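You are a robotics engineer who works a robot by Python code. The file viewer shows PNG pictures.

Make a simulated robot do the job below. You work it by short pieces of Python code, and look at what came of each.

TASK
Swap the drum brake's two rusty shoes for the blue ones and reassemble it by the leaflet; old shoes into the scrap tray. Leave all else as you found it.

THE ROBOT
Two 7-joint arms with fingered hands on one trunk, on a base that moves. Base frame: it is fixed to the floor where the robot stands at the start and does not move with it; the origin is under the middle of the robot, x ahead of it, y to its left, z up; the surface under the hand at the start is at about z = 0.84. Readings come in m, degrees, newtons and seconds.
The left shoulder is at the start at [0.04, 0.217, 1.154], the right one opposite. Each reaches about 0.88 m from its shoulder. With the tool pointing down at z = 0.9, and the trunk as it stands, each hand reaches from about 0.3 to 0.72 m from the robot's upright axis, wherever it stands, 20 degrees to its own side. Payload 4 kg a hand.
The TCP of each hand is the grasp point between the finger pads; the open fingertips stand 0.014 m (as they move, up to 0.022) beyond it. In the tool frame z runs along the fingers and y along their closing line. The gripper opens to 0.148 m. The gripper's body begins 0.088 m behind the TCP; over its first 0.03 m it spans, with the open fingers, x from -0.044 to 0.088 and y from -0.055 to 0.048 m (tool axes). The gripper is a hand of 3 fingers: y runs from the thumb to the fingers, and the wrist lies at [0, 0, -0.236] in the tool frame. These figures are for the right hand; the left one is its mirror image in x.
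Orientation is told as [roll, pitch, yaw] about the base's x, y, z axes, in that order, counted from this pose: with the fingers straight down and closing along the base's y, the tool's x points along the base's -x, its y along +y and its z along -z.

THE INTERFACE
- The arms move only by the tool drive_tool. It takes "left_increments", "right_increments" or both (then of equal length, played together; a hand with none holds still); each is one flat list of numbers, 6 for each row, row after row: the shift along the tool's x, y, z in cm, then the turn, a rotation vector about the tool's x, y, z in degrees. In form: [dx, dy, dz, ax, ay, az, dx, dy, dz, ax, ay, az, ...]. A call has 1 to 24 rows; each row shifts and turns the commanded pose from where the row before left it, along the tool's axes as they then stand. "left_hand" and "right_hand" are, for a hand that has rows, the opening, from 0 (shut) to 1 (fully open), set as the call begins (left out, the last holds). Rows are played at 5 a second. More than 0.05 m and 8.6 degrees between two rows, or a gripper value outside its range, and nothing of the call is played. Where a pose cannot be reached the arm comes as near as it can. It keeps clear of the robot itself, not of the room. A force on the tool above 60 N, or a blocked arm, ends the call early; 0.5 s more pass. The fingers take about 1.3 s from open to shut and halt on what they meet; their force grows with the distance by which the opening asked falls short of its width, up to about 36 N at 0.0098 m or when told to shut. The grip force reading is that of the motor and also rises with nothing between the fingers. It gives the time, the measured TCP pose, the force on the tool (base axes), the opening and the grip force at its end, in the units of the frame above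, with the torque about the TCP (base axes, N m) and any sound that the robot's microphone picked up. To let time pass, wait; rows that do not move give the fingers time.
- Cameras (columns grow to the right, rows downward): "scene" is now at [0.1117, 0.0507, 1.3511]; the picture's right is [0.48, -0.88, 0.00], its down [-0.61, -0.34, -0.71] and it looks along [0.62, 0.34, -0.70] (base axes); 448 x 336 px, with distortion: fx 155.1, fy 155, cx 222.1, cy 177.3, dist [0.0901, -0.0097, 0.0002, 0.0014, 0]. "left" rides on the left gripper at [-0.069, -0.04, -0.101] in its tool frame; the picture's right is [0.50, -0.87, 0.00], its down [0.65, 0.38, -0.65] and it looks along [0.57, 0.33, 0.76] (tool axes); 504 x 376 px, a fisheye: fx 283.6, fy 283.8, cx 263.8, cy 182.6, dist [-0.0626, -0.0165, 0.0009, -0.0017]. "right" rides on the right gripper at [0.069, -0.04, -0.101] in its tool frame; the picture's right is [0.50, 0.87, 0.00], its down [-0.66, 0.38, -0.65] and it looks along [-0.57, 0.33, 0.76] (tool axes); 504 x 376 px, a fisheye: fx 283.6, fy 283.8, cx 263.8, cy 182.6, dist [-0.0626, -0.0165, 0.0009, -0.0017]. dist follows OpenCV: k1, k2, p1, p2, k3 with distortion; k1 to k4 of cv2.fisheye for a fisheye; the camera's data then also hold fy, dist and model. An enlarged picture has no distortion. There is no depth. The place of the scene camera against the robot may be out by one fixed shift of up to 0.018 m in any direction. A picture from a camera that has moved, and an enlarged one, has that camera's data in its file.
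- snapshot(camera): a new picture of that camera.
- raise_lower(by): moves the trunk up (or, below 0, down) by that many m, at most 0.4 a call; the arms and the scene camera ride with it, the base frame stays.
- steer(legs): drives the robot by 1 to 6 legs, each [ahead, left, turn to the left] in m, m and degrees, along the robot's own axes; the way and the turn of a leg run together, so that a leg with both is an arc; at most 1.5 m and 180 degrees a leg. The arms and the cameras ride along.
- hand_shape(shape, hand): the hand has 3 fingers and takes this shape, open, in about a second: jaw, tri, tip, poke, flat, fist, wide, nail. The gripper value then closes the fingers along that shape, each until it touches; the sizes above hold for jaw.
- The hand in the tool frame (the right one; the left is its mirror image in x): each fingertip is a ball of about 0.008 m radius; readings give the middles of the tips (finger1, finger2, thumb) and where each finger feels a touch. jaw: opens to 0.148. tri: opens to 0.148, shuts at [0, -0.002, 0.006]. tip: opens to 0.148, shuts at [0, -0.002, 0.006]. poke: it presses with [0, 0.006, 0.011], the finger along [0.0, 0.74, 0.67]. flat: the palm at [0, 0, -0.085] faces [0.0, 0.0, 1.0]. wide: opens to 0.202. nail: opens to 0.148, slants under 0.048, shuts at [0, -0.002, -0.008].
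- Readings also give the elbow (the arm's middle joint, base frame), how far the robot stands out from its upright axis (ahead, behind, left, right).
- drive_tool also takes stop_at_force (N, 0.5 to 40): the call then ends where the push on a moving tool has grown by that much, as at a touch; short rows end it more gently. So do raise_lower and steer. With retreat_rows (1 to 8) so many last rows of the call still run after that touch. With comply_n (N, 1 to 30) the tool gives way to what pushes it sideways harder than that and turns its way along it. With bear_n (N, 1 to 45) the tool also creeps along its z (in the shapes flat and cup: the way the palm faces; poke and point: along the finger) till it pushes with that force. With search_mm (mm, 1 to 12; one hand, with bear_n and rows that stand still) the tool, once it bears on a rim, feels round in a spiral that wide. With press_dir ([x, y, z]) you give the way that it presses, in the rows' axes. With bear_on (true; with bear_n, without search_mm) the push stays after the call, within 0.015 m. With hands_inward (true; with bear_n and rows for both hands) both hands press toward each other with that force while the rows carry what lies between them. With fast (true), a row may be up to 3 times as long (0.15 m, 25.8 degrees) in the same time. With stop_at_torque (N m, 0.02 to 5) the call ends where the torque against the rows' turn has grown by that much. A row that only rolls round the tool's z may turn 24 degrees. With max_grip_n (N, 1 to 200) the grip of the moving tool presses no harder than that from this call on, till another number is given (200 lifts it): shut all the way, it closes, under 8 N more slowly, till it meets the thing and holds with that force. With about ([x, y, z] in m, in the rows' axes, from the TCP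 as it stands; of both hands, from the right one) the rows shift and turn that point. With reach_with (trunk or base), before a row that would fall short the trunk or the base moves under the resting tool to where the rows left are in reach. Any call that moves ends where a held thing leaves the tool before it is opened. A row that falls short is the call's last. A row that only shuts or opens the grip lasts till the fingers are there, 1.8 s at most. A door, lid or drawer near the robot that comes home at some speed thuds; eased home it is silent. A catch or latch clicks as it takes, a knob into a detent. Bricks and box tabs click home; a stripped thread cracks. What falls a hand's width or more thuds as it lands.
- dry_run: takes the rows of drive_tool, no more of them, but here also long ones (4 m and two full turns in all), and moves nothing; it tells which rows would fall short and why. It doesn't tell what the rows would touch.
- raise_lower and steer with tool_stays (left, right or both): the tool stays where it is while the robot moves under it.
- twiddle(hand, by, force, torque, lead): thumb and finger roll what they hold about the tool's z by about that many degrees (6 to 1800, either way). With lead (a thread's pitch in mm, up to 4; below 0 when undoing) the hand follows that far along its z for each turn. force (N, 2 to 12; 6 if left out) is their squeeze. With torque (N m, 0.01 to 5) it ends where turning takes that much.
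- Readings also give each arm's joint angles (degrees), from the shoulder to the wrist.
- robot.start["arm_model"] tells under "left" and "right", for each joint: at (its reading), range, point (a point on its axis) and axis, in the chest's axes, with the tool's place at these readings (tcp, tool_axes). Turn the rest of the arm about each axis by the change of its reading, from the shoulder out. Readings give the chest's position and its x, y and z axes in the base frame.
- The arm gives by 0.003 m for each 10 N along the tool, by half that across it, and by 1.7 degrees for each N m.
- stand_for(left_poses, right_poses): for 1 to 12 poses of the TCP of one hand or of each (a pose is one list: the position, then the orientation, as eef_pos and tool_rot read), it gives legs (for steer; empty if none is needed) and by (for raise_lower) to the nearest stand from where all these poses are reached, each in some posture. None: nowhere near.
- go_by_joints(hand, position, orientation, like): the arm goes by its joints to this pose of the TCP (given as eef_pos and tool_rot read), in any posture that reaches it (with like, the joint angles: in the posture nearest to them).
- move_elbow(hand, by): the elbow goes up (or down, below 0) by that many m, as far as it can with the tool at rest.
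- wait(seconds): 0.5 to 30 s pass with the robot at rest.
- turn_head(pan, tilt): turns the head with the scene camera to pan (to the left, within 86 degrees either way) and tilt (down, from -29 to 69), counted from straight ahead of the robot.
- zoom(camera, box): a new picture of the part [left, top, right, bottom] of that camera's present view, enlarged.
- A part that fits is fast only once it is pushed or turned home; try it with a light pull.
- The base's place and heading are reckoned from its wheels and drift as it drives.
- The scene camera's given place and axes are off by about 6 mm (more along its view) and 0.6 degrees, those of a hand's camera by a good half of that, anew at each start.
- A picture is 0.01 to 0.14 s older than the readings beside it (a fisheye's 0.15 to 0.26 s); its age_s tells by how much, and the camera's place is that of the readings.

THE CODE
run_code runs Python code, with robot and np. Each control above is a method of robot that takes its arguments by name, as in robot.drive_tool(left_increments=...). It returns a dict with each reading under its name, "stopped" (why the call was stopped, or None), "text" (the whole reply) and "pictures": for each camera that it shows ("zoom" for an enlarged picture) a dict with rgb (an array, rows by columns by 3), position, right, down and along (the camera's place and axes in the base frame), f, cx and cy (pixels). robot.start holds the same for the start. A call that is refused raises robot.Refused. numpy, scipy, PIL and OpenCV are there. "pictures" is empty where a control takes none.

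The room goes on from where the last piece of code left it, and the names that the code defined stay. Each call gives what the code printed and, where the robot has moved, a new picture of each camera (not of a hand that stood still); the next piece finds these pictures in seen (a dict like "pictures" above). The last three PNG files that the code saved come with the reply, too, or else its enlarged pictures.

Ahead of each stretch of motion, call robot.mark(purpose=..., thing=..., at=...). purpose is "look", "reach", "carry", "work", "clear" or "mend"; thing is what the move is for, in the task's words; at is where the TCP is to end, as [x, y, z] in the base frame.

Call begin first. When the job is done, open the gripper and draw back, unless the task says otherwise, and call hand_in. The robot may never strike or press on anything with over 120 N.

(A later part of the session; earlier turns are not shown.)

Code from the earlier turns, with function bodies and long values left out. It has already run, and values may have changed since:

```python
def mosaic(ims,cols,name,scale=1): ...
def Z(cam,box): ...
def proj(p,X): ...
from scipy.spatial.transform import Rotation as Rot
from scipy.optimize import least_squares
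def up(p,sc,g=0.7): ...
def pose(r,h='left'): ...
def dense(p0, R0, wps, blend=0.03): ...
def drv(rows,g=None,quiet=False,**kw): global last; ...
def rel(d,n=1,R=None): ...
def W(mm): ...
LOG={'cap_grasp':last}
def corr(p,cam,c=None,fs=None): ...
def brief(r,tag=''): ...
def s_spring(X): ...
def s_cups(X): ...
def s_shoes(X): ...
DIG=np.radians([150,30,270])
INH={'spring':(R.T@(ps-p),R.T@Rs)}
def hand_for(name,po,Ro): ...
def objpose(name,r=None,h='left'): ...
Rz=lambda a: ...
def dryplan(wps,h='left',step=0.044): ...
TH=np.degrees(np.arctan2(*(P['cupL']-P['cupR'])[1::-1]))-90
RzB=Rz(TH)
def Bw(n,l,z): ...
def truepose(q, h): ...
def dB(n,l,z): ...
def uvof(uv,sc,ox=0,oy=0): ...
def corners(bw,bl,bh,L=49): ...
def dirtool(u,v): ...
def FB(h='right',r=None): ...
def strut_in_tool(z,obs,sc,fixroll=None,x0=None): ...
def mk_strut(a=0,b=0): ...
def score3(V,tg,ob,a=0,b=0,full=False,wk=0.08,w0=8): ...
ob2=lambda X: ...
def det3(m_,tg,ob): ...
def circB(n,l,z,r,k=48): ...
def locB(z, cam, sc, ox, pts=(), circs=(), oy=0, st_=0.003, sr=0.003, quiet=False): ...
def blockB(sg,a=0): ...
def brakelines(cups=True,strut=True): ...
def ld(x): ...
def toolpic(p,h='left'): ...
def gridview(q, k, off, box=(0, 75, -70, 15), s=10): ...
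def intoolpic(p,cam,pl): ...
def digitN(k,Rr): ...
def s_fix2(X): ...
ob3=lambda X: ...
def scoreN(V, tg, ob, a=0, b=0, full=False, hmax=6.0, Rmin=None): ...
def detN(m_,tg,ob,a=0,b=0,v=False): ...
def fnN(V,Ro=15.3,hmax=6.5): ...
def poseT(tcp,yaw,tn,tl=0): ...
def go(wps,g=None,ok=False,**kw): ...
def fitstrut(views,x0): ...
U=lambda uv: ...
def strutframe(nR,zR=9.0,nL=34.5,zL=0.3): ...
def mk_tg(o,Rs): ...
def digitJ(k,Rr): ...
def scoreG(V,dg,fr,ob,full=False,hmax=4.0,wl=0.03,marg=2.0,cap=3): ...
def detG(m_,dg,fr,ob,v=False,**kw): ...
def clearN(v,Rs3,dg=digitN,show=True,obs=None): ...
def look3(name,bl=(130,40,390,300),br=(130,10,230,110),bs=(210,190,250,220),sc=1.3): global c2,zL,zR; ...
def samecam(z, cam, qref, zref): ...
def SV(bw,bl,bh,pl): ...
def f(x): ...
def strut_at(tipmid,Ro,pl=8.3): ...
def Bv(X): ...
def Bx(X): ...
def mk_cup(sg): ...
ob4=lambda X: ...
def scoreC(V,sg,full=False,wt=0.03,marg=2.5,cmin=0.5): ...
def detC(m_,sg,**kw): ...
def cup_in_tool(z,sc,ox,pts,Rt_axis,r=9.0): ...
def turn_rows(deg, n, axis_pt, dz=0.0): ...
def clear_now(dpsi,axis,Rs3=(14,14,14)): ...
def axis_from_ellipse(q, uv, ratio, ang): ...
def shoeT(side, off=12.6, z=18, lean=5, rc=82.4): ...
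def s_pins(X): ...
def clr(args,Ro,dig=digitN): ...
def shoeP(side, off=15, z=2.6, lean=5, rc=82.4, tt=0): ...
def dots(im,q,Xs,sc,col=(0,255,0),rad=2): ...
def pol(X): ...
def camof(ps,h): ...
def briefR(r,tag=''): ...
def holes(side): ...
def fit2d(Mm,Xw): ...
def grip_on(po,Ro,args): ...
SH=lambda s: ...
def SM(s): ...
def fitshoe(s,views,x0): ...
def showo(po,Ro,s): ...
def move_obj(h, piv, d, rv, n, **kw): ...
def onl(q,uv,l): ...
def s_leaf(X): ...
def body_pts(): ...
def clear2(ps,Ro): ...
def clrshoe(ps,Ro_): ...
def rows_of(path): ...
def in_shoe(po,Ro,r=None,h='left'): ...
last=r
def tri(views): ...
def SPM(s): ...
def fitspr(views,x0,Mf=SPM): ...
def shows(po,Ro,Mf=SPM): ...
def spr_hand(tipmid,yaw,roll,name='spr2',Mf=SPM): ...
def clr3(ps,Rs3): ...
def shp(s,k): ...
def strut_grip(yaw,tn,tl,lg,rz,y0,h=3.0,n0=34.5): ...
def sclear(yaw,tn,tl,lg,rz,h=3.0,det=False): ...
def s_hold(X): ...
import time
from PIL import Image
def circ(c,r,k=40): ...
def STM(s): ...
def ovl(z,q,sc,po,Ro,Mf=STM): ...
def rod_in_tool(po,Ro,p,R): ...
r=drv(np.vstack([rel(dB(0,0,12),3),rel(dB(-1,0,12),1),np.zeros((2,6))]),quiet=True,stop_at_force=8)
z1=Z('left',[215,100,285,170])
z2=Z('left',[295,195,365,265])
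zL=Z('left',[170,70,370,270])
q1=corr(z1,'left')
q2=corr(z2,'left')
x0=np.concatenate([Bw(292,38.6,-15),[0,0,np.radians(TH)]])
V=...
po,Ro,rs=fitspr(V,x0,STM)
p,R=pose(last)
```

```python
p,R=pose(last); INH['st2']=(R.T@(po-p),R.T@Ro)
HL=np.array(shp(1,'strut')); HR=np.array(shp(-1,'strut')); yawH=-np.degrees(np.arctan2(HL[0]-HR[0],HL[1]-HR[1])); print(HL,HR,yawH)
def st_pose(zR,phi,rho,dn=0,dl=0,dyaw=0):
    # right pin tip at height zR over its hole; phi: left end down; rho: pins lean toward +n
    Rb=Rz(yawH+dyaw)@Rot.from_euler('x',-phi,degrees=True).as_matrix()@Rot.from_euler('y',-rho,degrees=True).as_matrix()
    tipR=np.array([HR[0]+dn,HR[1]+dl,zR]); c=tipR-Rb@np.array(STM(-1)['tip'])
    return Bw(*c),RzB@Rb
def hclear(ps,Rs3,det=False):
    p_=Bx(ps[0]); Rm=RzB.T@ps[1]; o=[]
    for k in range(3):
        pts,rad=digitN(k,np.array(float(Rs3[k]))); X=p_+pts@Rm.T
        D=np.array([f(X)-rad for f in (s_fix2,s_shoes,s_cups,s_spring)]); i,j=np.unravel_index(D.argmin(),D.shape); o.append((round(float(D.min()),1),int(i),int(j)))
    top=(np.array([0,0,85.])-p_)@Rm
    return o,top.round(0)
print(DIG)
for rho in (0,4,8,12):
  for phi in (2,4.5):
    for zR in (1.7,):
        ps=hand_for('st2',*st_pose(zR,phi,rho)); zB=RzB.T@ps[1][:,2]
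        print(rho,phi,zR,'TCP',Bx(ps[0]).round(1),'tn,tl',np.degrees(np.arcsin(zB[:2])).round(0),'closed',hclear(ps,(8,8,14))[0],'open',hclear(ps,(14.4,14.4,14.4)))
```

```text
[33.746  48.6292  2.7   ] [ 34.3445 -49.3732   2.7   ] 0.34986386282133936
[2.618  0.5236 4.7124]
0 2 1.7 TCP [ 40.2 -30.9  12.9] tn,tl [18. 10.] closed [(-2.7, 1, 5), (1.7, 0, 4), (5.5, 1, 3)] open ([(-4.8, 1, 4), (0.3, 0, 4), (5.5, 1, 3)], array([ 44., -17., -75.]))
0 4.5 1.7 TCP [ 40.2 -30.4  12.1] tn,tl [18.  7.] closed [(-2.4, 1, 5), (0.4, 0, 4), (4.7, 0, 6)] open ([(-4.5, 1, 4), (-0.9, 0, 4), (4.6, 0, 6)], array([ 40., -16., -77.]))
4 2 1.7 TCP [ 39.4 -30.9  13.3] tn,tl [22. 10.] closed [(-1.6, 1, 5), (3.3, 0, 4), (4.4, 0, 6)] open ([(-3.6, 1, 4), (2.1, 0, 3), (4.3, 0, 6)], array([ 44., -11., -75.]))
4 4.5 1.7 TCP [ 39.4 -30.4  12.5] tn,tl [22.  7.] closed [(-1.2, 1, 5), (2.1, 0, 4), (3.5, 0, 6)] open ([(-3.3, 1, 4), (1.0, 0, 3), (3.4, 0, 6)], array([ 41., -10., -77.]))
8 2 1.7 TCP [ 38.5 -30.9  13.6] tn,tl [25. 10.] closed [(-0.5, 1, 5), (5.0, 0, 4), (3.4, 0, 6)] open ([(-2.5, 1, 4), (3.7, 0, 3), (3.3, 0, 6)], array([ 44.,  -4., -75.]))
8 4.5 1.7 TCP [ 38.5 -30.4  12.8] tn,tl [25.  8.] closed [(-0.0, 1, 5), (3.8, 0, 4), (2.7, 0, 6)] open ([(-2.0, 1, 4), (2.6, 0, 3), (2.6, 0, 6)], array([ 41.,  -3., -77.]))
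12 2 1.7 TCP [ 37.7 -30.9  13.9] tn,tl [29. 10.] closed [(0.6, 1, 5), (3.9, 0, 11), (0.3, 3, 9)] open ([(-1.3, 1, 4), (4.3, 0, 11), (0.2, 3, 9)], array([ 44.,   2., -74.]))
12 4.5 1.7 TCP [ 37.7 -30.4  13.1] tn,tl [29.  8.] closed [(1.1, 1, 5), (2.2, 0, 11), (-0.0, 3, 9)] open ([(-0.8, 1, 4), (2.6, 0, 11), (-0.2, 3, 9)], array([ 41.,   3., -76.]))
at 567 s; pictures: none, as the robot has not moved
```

```python
def st_pts(po,Ro):
    pts=[(0,y,-1) for y in np.linspace(-47,47,15)]+[(0,49*s,z) for s in (1,-1) for z in (-4,-10,-14.2)]+[(0,0,-1)]
    rad=np.array([4]*15+[5,2,2]*2+[7.5]); return np.array([Bx(po+Ro@np.array(X)/1000) for X in pts]),rad
def pathclear(wps,name='st2',blend=0.03):
    p,R=pose(last); t,X,sl=dense(p,R,wps,blend); out=[]
    for i in range(0,600,12):
        ps=(X[i],sl(t[i]).as_matrix()); o,top=hclear(ps,(8,8,14)); tt,Q=INH[name]; S,rad=st_pts(ps[0]+ps[1]@tt,ps[1]@Q)
        if Bx(X[i])[0]<170: out.append((Bx(X[i]).round(0).tolist(),min(a[0] for a in o),round(min(float((f(S)-rad).min()) for f in (s_fix2,s_shoes,s_cups)),1),top.tolist()))
    return out
hov=hand_for('st2',*st_pose(14.7,4.5,8))
p,R=pose(last)
wps=[(Bw(270,4,25),R),(Bw(130,-24,68),hov[1]),(hov[0]+dB(2,0,36),hov[1]),hov]
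for o in pathclear(wps): print(o)
print(dryplan(wps))
```

```text
([164.0, -17.0, 57.0], 45.8, 52.7, [28.0, -138.0, -91.0])
([158.0, -18.0, 59.0], 45.4, 54.6, [29.0, -133.0, -87.0])
([152.0, -20.0, 61.0], 44.4, 56.3, [30.0, -128.0, -83.0])
([146.0, -21.0, 63.0], 43.1, 57.8, [31.0, -122.0, -79.0])
([140.0, -22.0, 64.0], 41.5, 59.1, [32.0, -117.0, -76.0])
([133.0, -23.0, 65.0], 39.9, 58.7, [32.0, -112.0, -72.0])
([127.0, -23.0, 66.0], 38.7, 54.9, [33.0, -106.0, -69.0])
([121.0, -24.0, 66.0], 38.0, 51.4, [33.0, -101.0, -66.0])
([114.0, -25.0, 66.0], 36.5, 48.1, [33.0, -95.0, -63.0])
([108.0, -26.0, 66.0], 31.8, 45.5, [34.0, -89.0, -60.0])
([101.0, -26.0, 66.0], 27.2, 41.0, [34.0, -83.0, -57.0])
([95.0, -26.0, 66.0], 23.1, 36.8, [34.0, -77.0, -55.0])
([88.0, -27.0, 65.0], 19.6, 33.1, [34.0, -71.0, -52.0])
([82.0, -27.0, 65.0], 17.0, 30.1, [34.0, -65.0, -50.0])
([76.0, -28.0, 64.0], 15.3, 27.9, [34.0, -59.0, -47.0])
([69.0, -28.0, 64.0], 14.8, 26.7, [35.0, -53.0, -45.0])
([63.0, -29.0, 63.0], 14.6, 26.2, [35.0, -47.0, -42.0])
([56.0, -29.0, 63.0], 14.5, 25.7, [35.0, -41.0, -40.0])
([51.0, -30.0, 61.0], 14.0, 24.8, [35.0, -35.0, -39.0])
([46.0, -30.0, 59.0], 14.1, 23.0, [35.0, -30.0, -39.0])
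([43.0, -30.0, 55.0], 13.7, 19.7, [36.0, -26.0, -41.0])
([41.0, -30.0, 51.0], 13.6, 17.5, [36.0, -22.0, -44.0])
([40.0, -30.0, 45.0], 13.6, 13.8, [37.0, -18.0, -49.0])
([39.0, -30.0, 38.0], 13.3, 11.1, [38.0, -15.0, -55.0])
([39.0, -30.0, 32.0], 9.1, 9.7, [39.0, -12.0, -60.0])
('every row is in reach', 9)
at 567 s; pictures: scene
```

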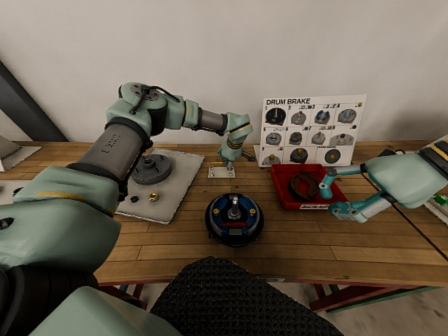

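```python
hov=hand_for('st2',*st_pose(16.5,4.5,8))
wps=[(Bw(270,4,25),R),(Bw(130,-24,68),hov[1]),(hov[0]+dB(2,0,36),hov[1]),hov]
robot.mark(purpose='carry',thing='gold strut',at=list(hand_for('st2',*st_pose(1.7,4.5,8))[0]))
r=go(wps,step=0.032,tail=2,blend=0.03); print(r['left_fingertips'],r.get('left_touch'))
time.sleep(0.3)
zL=Z('left',[150,40,400,290]); zR=Z('right',[130,0,270,120])
Image.fromarray(up(zL,2)).save('c20_L.png'); Image.fromarray(up(zR,2)).save('c20_R.png'); time.sleep(0.8)
```

```text
rows 14 err mm [ 0.3  0.3 -0.4] deg [ 0.02  0.09 -0.07]
 t 570.1 [0.4381, 0.3423, 0.9279] [25.8, 6.9, -65.9] F [0.14, -0.33, -0.62] M [-0.07, 0.01, 0.01] w 0.0076 g 7.6 q7 -78.2  
[[-0.0035, 0.0045, -0.0092], [0.0078, 0.0048, -0.0102], [-0.0003, -0.014, -0.0092]] [[-0.0026, 0.0017, -0.0071], None, [0.0006, -0.0083, -0.0078]]
at 570 s; pictures: scene, left, c20_L.png, c20_R.png
```

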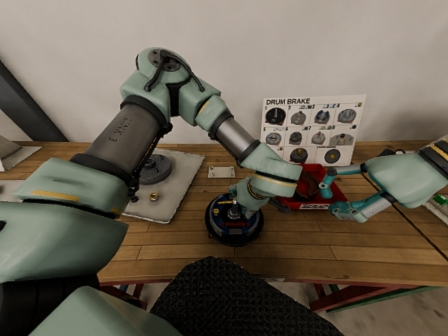

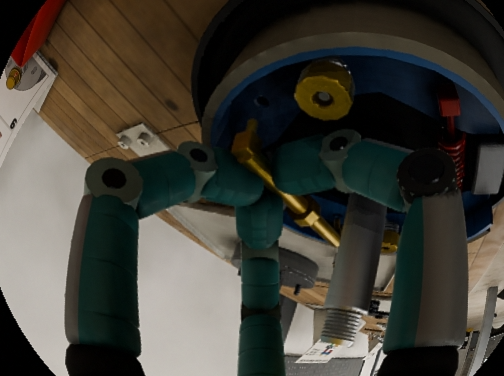

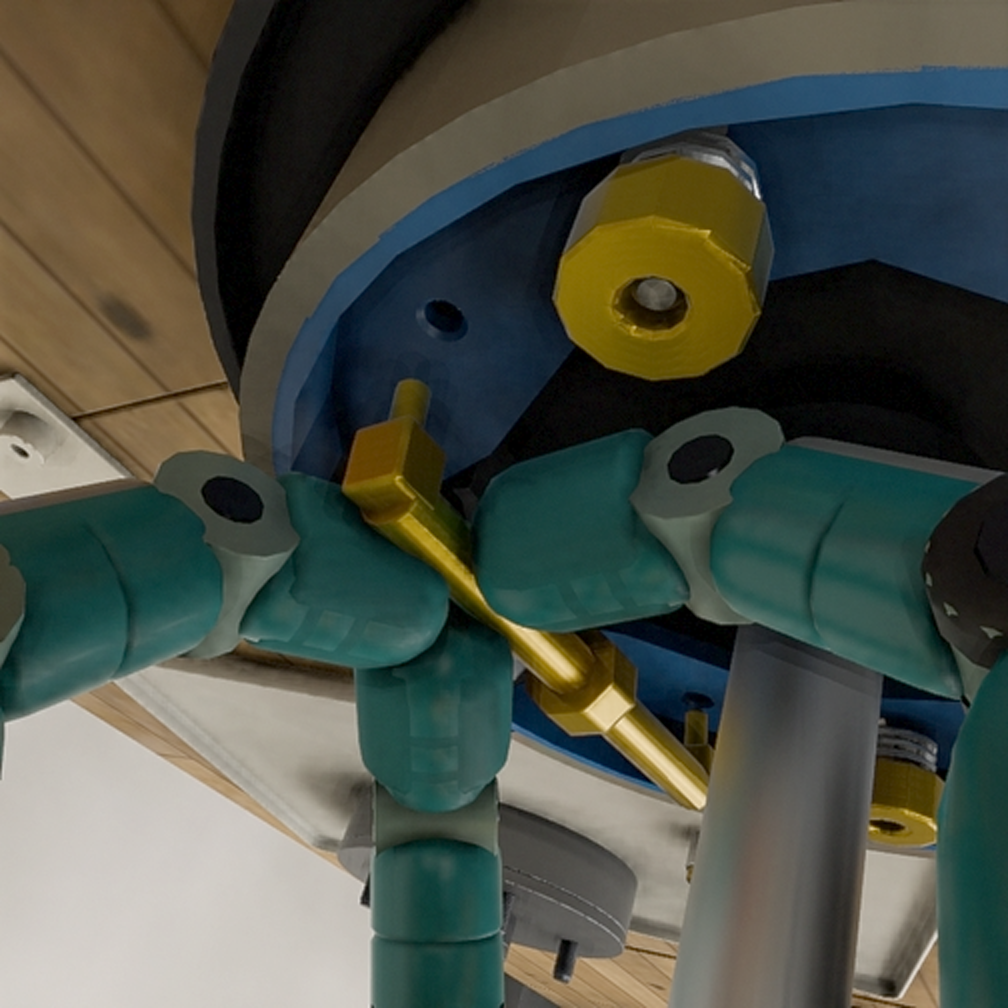

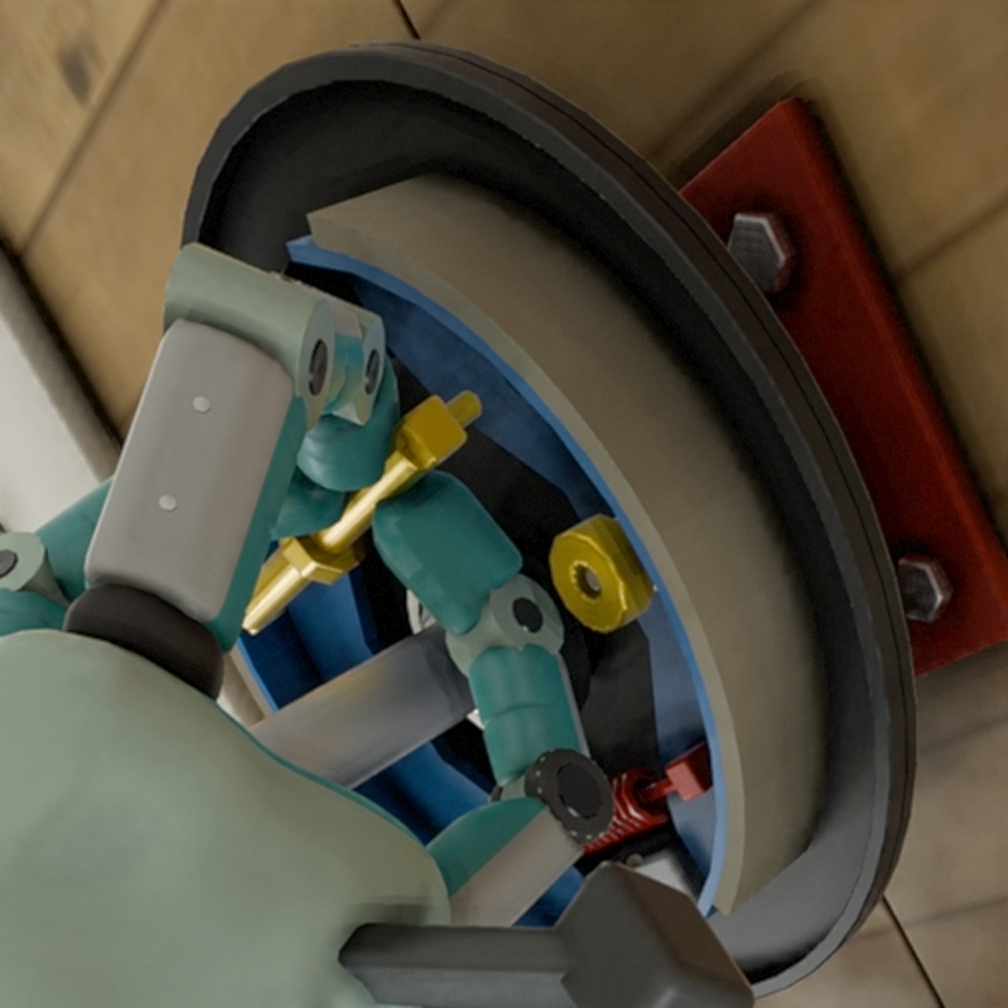

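```python
z1=Z('left',[215,85,295,165]); z2=Z('left',[300,195,365,260])
q1=corr(z1,'left'); q2=corr(z2,'left')
mosaic([up(z1,1.6,0.5),up(z2,1.6,0.5)],2,'c21.png'); time.sleep(0.8)
```

```text
at 570 s; pictures: c21.png
```

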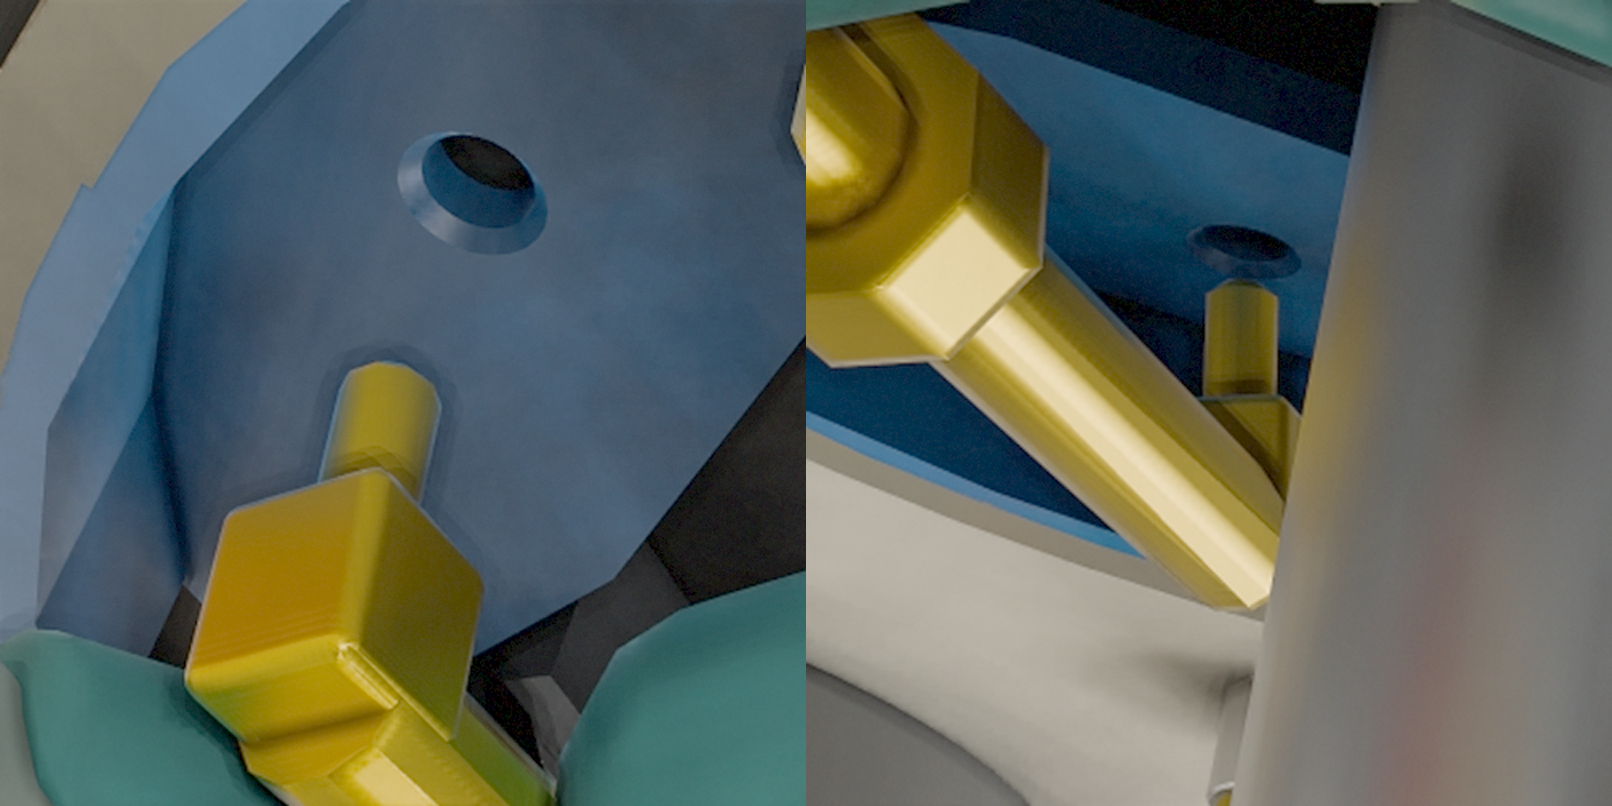

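```python
zr1=Z('right',[178,32,208,62]); zr2=Z('right',[158,56,188,86])
mosaic([up(zr1,1.6,0.5),up(zr2,1.6,0.5)],2,'c22.png'); time.sleep(0.8)
```

```text
at 570 s; pictures: c22.png
```

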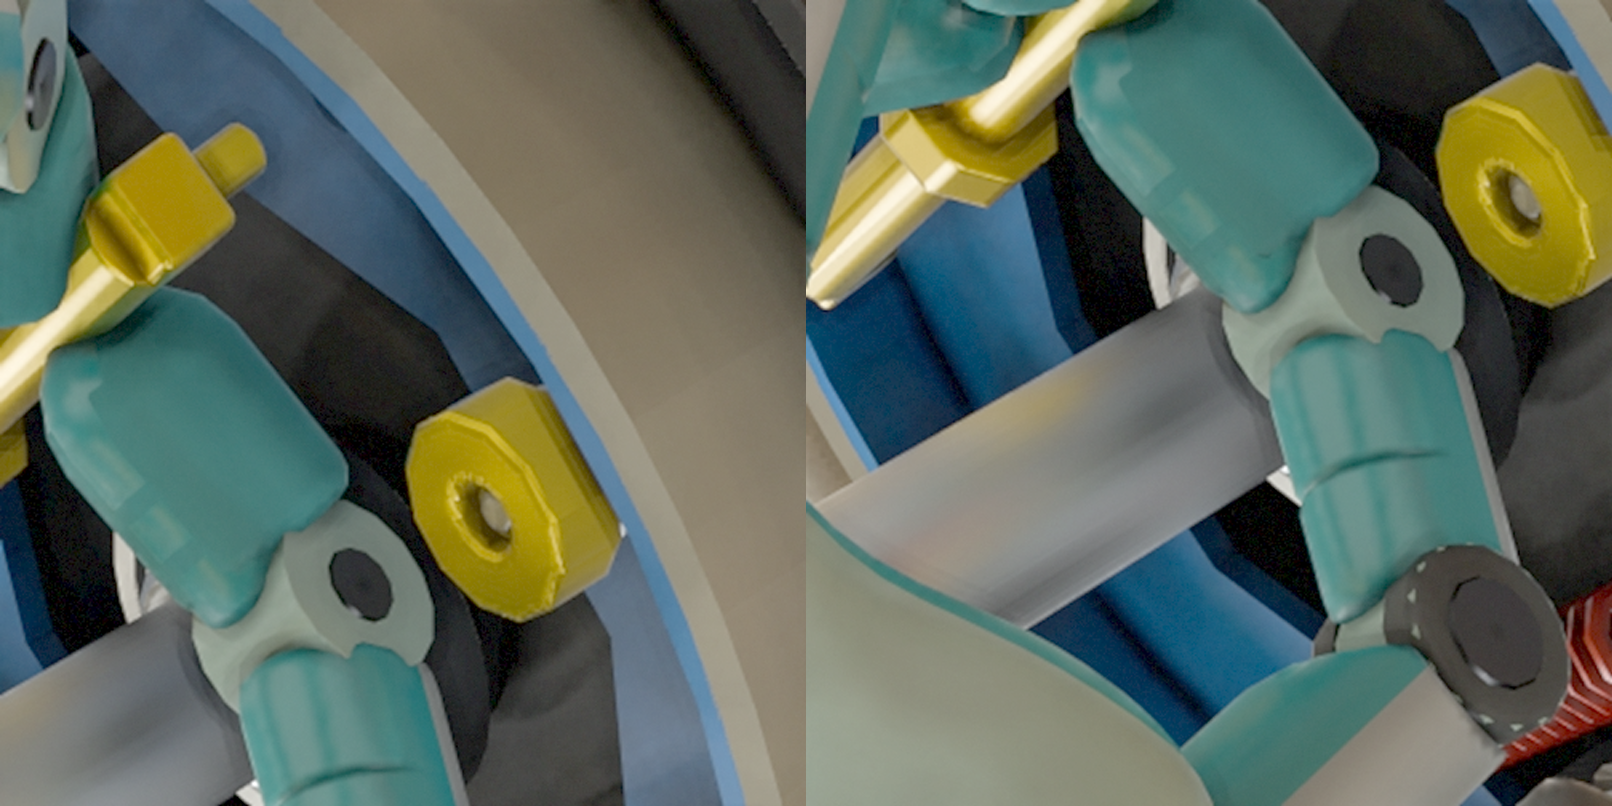

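```python
def locM(cam,views,st_=0.003,sr=0.003):
    # views: [(zoom,sc,ox,w,pts,circs)] from one stop; returns corrected pictures
    Q0=[corr(v[0],cam) for v in views]; qr=Q0[0]; A0=np.stack([qr['right'],qr['down'],qr['along']],1)
    def mk(x):
        D=A0@Rot.from_rotvec(x[3:]).as_matrix()@A0.T; out=[]
        for q0 in Q0:
            q=dict(q0); q['position']=q0['position']+A0@x[:3]
            for k in ('right','down','along'): q[k]=D@q0[k]
            out.append(q)
        return out
    def f(x):
        r=[]
        for q,(z,sc,ox,w,pts,circs) in zip(mk(x),views):
            for X,uv in pts: r.append((proj(q,Bw(*X))[0]-uvof(uv,sc,ox))*w)
            for c,L in circs:
                pp=proj(q,circB(*c,360)); U=np.array([uvof(uv,sc,ox) for uv in L]); t=np.gradient(pp,axis=0); t/=np.linalg.norm(t,axis=1,keepdims=True)
                D=U[:,None]-pp[None]; i=np.linalg.norm(D,axis=2).argmin(1); d=D[np.arange(len(U)),i]; r.append((d[:,0]*t[i,1]-d[:,1]*t[i,0])*w)
        r.append(x/([st_]*3+[sr]*3)); return np.concatenate(r)
    s=least_squares(f,np.zeros(6),x_scale=1e-3)
    print('   shift',np.round(RzB.T@A0@s.x[:3]*1000,1),'rot',np.round(np.degrees(s.x[3:]),2),'res',np.round(s.fun[:-6],1)); return mk(s.x)
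q1,q2,qL=locM('left',[(z1,1.6,0,0.6,[(tuple(HR),(473,193))],[]),(z2,1.6,806,0.6,[(tuple(HL),(1244,251))],[]),
    (zL,2,0,1,[((0,-58,19),(655,294)),((0,58,21.3),(890,826))],[])])
qr1,qr2,qR=locM('right',[(zr1,1.6,0,0.6,[((0,-58,19),(495,514))],[]),(zr2,1.6,806,0,[],[]),(zR,2,0,1,[(shp(-1,'rim'),(287,243)),(shp(-1,'lin'),(307,213)),(shp(-1,'linb'),(734,916))],[])],st_=0.005)
VL=[(q1,1.6,0,1,dict(Rnr=(344,647),Rfr=(183,686),Rbnr=(385,465),Rbfr=(226,513),Rbnl=(486,583),Rnl=(459,742),Rtip=(389,396))),
    (q2,1.6,806,1,dict(Lbnr=(1283,395),Ltip=(1242,294)))]
VR=[(qr1,1.6,0,1,dict(Rbfr=(168,130),Rbnr=(238,217),Rfr=(100,184),Rnr=(170,267),Rtip=(249,149)))]
x0=np.concatenate([Bw(34,0,26),[0,0,np.radians(TH)]])
for V in (VL,VL+VR):
    po,Ro,rs=fitspr(V,x0,STM); shows(po,Ro,STM); print(rs)
print('model'); shows(*objpose('st2'),STM); print(HL,HR)
```

```text
shift [-0.5  0.7 -1.1] rot [0.02 0.15 0.2 ] res [ 0.6 -0.5  0.5 -0.6 -1.   0.3 -1.   2.1]
   shift [ 1.9  2.2 -1.9] rot [-0.24  0.07 -0.04] res [ 0.5 -3.3  1.5  5.4 -1.1 -2.9 -1.4  3. ]
  tips L [33.1 47.8  6. ] R [ 33.7 -49.7  15.1] top [31.   0.5 26.5] rot [-5.3 -8.4  0.7]
[3.7 2.8 2.2 1.7 2.1 6.1 1.9 0.3 0.2]
  tips L [32.8 47.2  6.4] R [ 33.  -50.4  15.8] top [30.5 -0.1 27. ] rot [-5.5 -8.3  0.5]
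[1.9 2.4 2.  1.5 1.2 8.3 2.9 0.8 0.4 4.3 1.2 6.3 3.1 5.1]
model
  tips L [34.2 48.5  8.4] R [ 34.7 -49.2  16. ] top [32.2  0.9 28.2] rot [-4.4 -7.9  0.6]
[33.746  48.6292  2.7   ] [ 34.3445 -49.3732   2.7   ]
at 570 s; pictures: none, as the robot has not moved
```

```python
p,R=pose(last)
r=drv(np.vstack([rel(dB(0.6,0.7,-2.5)),rel(dB(0,0,-4.5),2),np.zeros((2,6))]),quiet=True,stop_at_force=3); brief(r); print(Bx(pose(last)[0]).round(1),r['left_fingertips'],r.get('left_touch'))
time.sleep(0.3)
z1=Z('left',[215,85,295,165]); z2=Z('left',[300,195,365,260]); zL=Z('left',[150,40,400,290]); zr1=Z('right',[178,32,208,62])
mosaic([up(z1,1.6,0.5),up(z2,1.6,0.5)],2,'c23.png'); mosaic([up(zL,2),up(zr1,1.6,0.5)],2,'c23b.png'); time.sleep(0.8)
```

```text
t 571.3 [0.4383, 0.3432, 0.92] [25.8, 6.9, -65.9] F [0.24, 0.08, -0.56] M [-0.01, -0.01, -0.02] w 0.0076 g 7.3 q7 -77.7  
[ 39.5 -29.4  19.3] [[-0.0035, 0.0045, -0.0092], [0.0078, 0.0048, -0.0102], [-0.0003, -0.014, -0.0092]] [[-0.002, 0.0011, -0.0077], None, [-0.0006, -0.008, -0.0072]]
at 571 s; pictures: scene, left, c23.png
```

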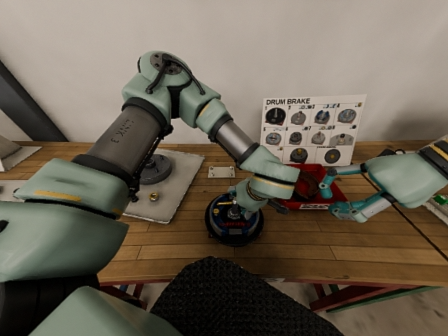

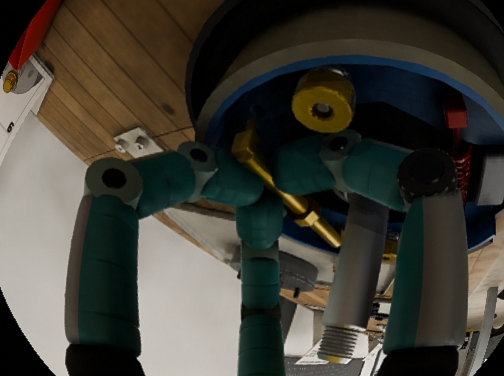

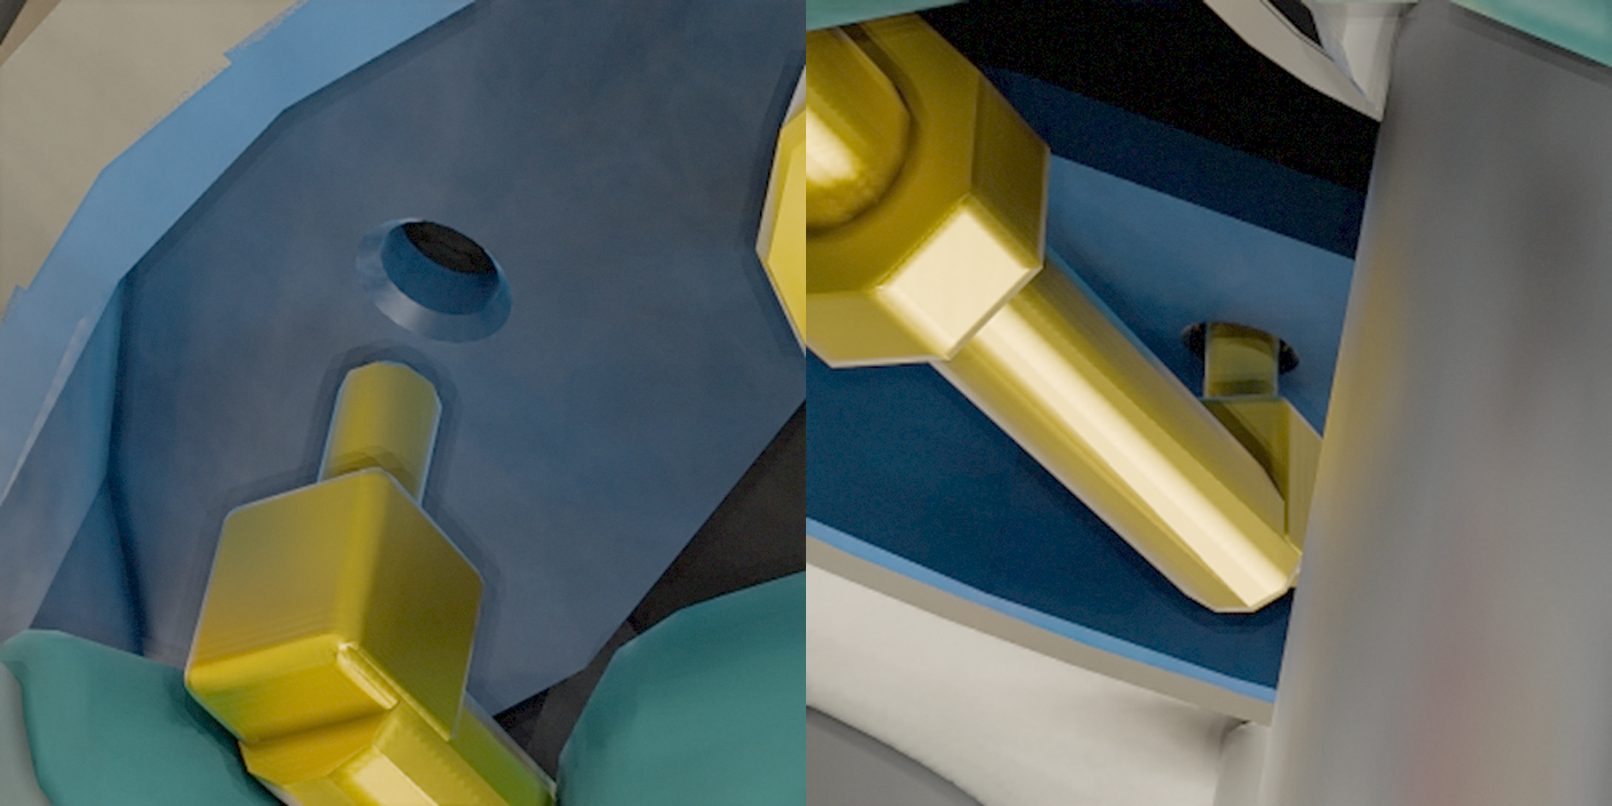

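```python
q1,q2=locM('left',[(z1,1.6,0,0.6,[(tuple(HR),(434,279))],[]),(z2,1.6,806,0.6,[(tuple(HL),(1241,349))],[])])
VL=[(q1,1.6,0,1,dict(Rnr=(344,647),Rfr=(183,686),Rbnr=(385,465),Rbfr=(226,513),Rbnl=(486,583),Rnl=(459,742),Rtip=(389,396))),
    (q2,1.6,806,1,dict(Lbnr=(1283,397),Ltip=(1242,296)))]
po,Ro,rs=fitspr(VL,x0,STM); shows(po,Ro,STM); print(rs)
tp=truepose(q1,'left'); print(Bx(tp[0]).round(1)); 
for dz in (0,-3,-5,-6,-7): print(dz,hclear((tp[0]+dB(0,0,dz),tp[1]),(6,9,14)))
```

```text
shift [-0.  -0.7 -0.6] rot [-0.01 -0.03  0.03] res [ 0.1 -0.1 -0.1  0.1]
  tips L [34.5 49.1 -1. ] R [ 35.  -48.5   8.2] top [32.3  1.8 19.6] rot [-5.3 -8.6  0.7]
[3.8 2.7 2.1 1.7 2.1 6.2 1.8 0.3 0.2]
[ 39.1 -29.4  19. ]
0 ([(6.3, 1, 5), (7.4, 0, 4), (5.3, 0, 6)], array([ 39.,  -7., -72.]))
-3 ([(3.7, 1, 5), (5.1, 0, 4), (3.3, 0, 6)], array([ 40.,  -6., -75.]))
-5 ([(2.0, 1, 5), (3.7, 0, 4), (2.3, 0, 6)], array([ 40.,  -5., -76.]))
-6 ([(1.2, 1, 5), (3.1, 0, 4), (1.9, 0, 6)], array([ 40.,  -4., -77.]))
-7 ([(0.5, 1, 5), (2.4, 0, 4), (1.5, 0, 6)], array([ 40.,  -4., -78.]))
at 571 s; pictures: none, as the robot has not moved
```

```python
r=drv(np.vstack([rel(dB(-0.5,-0.4,-3.0)),rel(dB(0,0,-3.6),2),np.zeros((2,6))]),quiet=True,stop_at_force=3); brief(r); print(Bx(pose(last)[0]).round(1),r['left_fingertips'],r.get('left_touch'))
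time.sleep(0.3)
z1=Z('left',[215,85,295,165]); z2=Z('left',[300,195,365,260]); zL=Z('left',[150,40,400,290]); zr1=Z('right',[178,32,208,62])
mosaic([up(z1,1.6,0.5),up(z2,1.6,0.5)],2,'c24.png'); mosaic([up(zL,2),up(zr1,1.6,0.5)],2,'c24b.png'); time.sleep(1.0)
```

```text
t 572.5 [0.4393, 0.3416, 0.9141] [25.8, 6.9, -65.9] F [1.2, -0.28, -0.1] M [0.03, 0.01, 0.02] w 0.0075 g 6.9 q7 -77.0  
[ 39.8 -31.3  13.4] [[-0.0056, 0.0046, -0.0081], [0.0078, 0.0053, -0.0095], [-0.0003, -0.014, -0.0092]] [[-0.0017, 0.002, -0.0082], [0.0035, 0.0023, -0.0067], [0.0001, -0.0074, -0.0067]]
at 573 s; pictures: scene, left, c24.png
```

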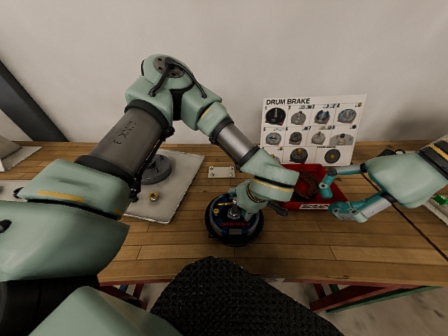

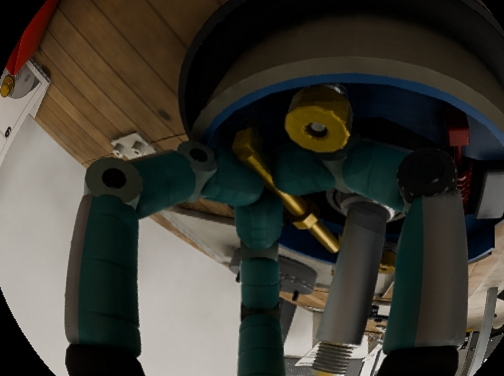

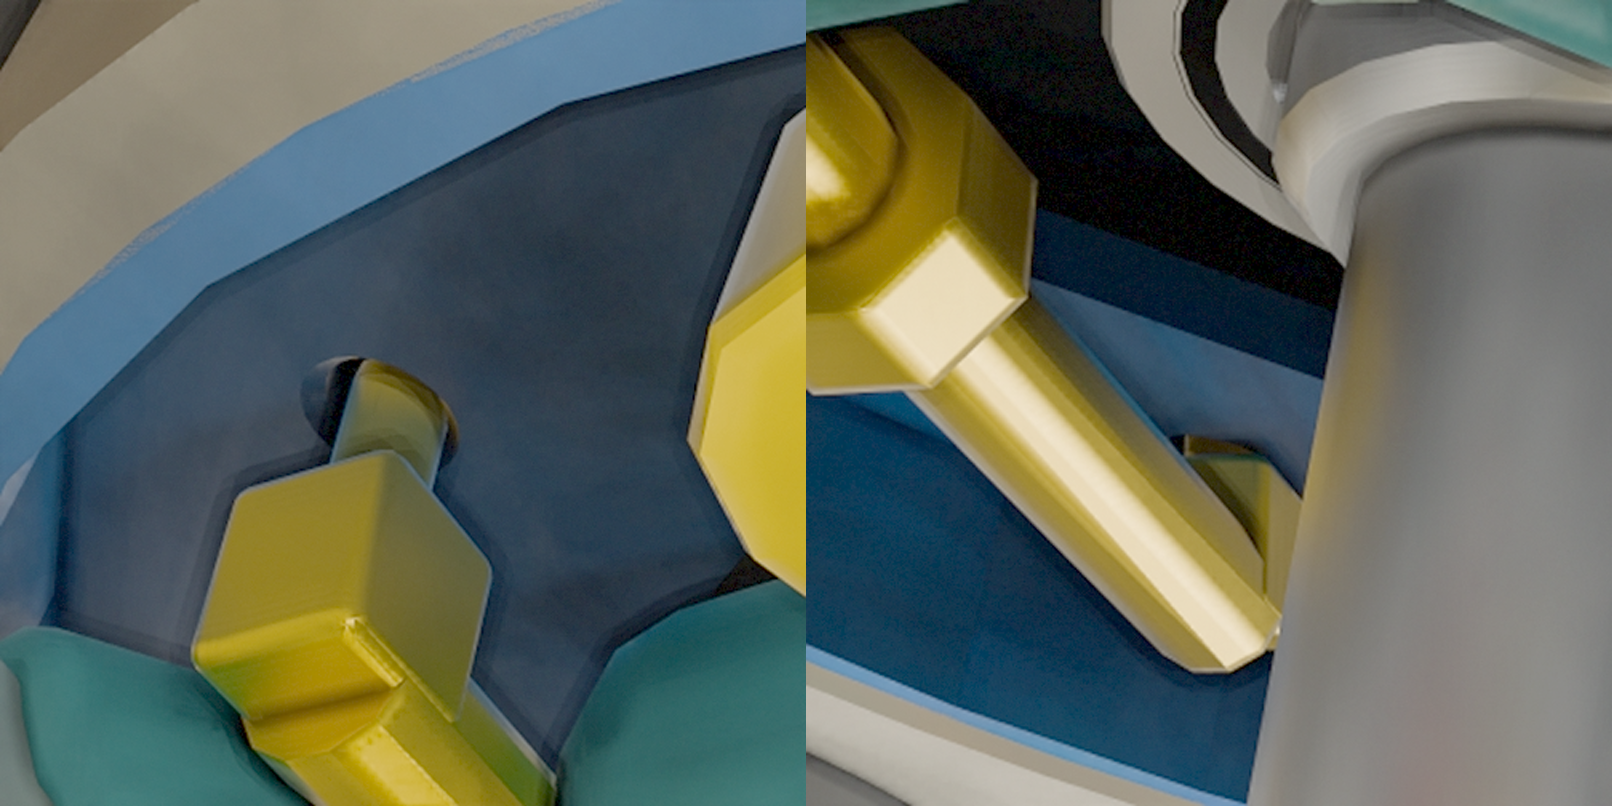

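```python
q1,q2=locM('left',[(z1,1.6,0,0.6,[(tuple(HR),(381,417))],[]),(z2,1.6,806,0.0,[],[])])
VL=[(q1,1.6,0,1,dict(Rnr=(351,622),Rfr=(190,661),Rbnr=(393,448),Rbfr=(238,491),Rbnl=(494,568),Rnl=(459,726))),
    (q2,1.6,806,1,dict(Lbnr=(1266,456)))]
po,Ro,rs=fitspr(VL,x0,STM); shows(po,Ro,STM); print(rs)
tp=truepose(q1,'left'); print(Bx(tp[0]).round(1),rod_in_tool(po,Ro,*tp))
for d in [(0,0,0),(-1.5,0,0),(-2.7,0,0),(-2.7,0,1),(-2,0,1.5),(-2.7,-1,1.5),(-2.7,0,3),(-2.7,0,6)]:
    ps=(tp[0]+dB(*d),tp[1]); print(d,hclear(ps,(14.4,14.4,14.4)),rod_in_tool(po,Ro,*ps)[0],rod_in_tool(po+dB(0,0,-5),Ro,*ps)[0])
```

```text
shift [-0.2 -0.2 -0.4] rot [0. 0. 0.] res [ 0. -0.]
  tips L [34.1 48.5 -4.1] R [ 33.9 -49.4   0.9] top [31.7  0.3 14.4] rot [-2.9 -8.1  0.1]
[3.8 1.6 1.1 1.6 0.7 5.3 0.6]
[ 38.4 -30.4  12.3] (array([ 0. , -4.7, -5.5]), np.float64(-31.5), array([-1.2, 10.2]))
(0, 0, 0) ([(-2.5, 1, 4), (2.4, 0, 3), (2.5, 0, 6)], array([ 41.,  -3., -77.])) [ 0.  -4.7 -5.5] [ 0.  -6.9 -1. ]
(-1.5, 0, 0) ([(-1.9, 1, 4), (3.6, 0, 3), (2.5, 0, 5)], array([ 41.,  -2., -77.])) [ 0.  -3.4 -4.9] [ 0.  -5.5 -0.3]
(-2.7, 0, 0) ([(-1.4, 1, 4), (4.5, 0, 4), (2.3, 0, 5)], array([ 41.,  -1., -76.])) [ 0.  -2.3 -4.4] [ 0.  -4.5  0.2]
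(-2.7, 0, 1) ([(-0.6, 1, 4), (5.1, 0, 3), (2.7, 0, 5)], array([ 41.,  -1., -75.])) [ 0.  -2.7 -3.5] [ 0.  -4.9  1.1]
(-2, 0, 1.5) ([(-0.5, 1, 4), (4.8, 0, 3), (3.0, 0, 5)], array([ 41.,  -2., -75.])) [ 0.  -3.6 -3.3] [ 0.  -5.7  1.3]
(-2.7, -1, 1.5) ([(-0.7, 1, 4), (5.5, 0, 4), (3.8, 0, 5)], array([ 42.,  -2., -75.])) [ 0.  -2.9 -3. ] [ 0.  -5.1  1.5]
(-2.7, 0, 3) ([(1.0, 1, 4), (6.2, 0, 3), (3.5, 0, 5)], array([ 41.,  -2., -74.])) [ 0.  -3.6 -1.6] [ 0.  -5.8  3. ]
(-2.7, 0, 6) ([(3.6, 1, 4), (8.1, 0, 3), (5.3, 0, 5)], array([ 40.,  -3., -71.])) [ 0.  -4.9  1.1] [ 0.  -7.1  5.7]
at 573 s; pictures: none, as the robot has not moved
```

```python
LOG['strut2_place']=last
robot.mark(purpose='clear',thing='gold strut',at=list(Bw(30,-34,110)))
r=drv(np.vstack([rel(dB(-3.2,0,1.2)),np.zeros((3,6))]),g=W(14),quiet=True); brief(r); print(Bx(pose(last)[0]).round(1),r['left_fingertips'],r.get('left_touch'))
time.sleep(0.3)
z1=Z('left',[205,85,285,165]); z2=Z('left',[290,195,355,260]); zL=Z('left',[150,40,400,290]); zr1=Z('right',[178,32,208,62])
mosaic([up(z1,1.6,0.5),up(z2,1.6,0.5)],2,'c25.png'); mosaic([up(zL,1.6),up(zr1,1.6,0.5)],2,'c25b.png'); time.sleep(1.2)
```

```text
t 573.4 [0.4348, 0.3412, 0.9152] [25.8, 6.9, -65.9] F [0.28, 0.02, -0.09] M [-0.01, 0.03, 0.0] w 0.0152 g 0.0 q7 -76.6  
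[ 35.5 -30.   14.5] [[-0.014, 0.0079, -0.008], [0.014, 0.008, -0.0083], [0.0001, -0.016, -0.0084]] None
at 573 s; pictures: scene, left, c25.png, c25b.png
```

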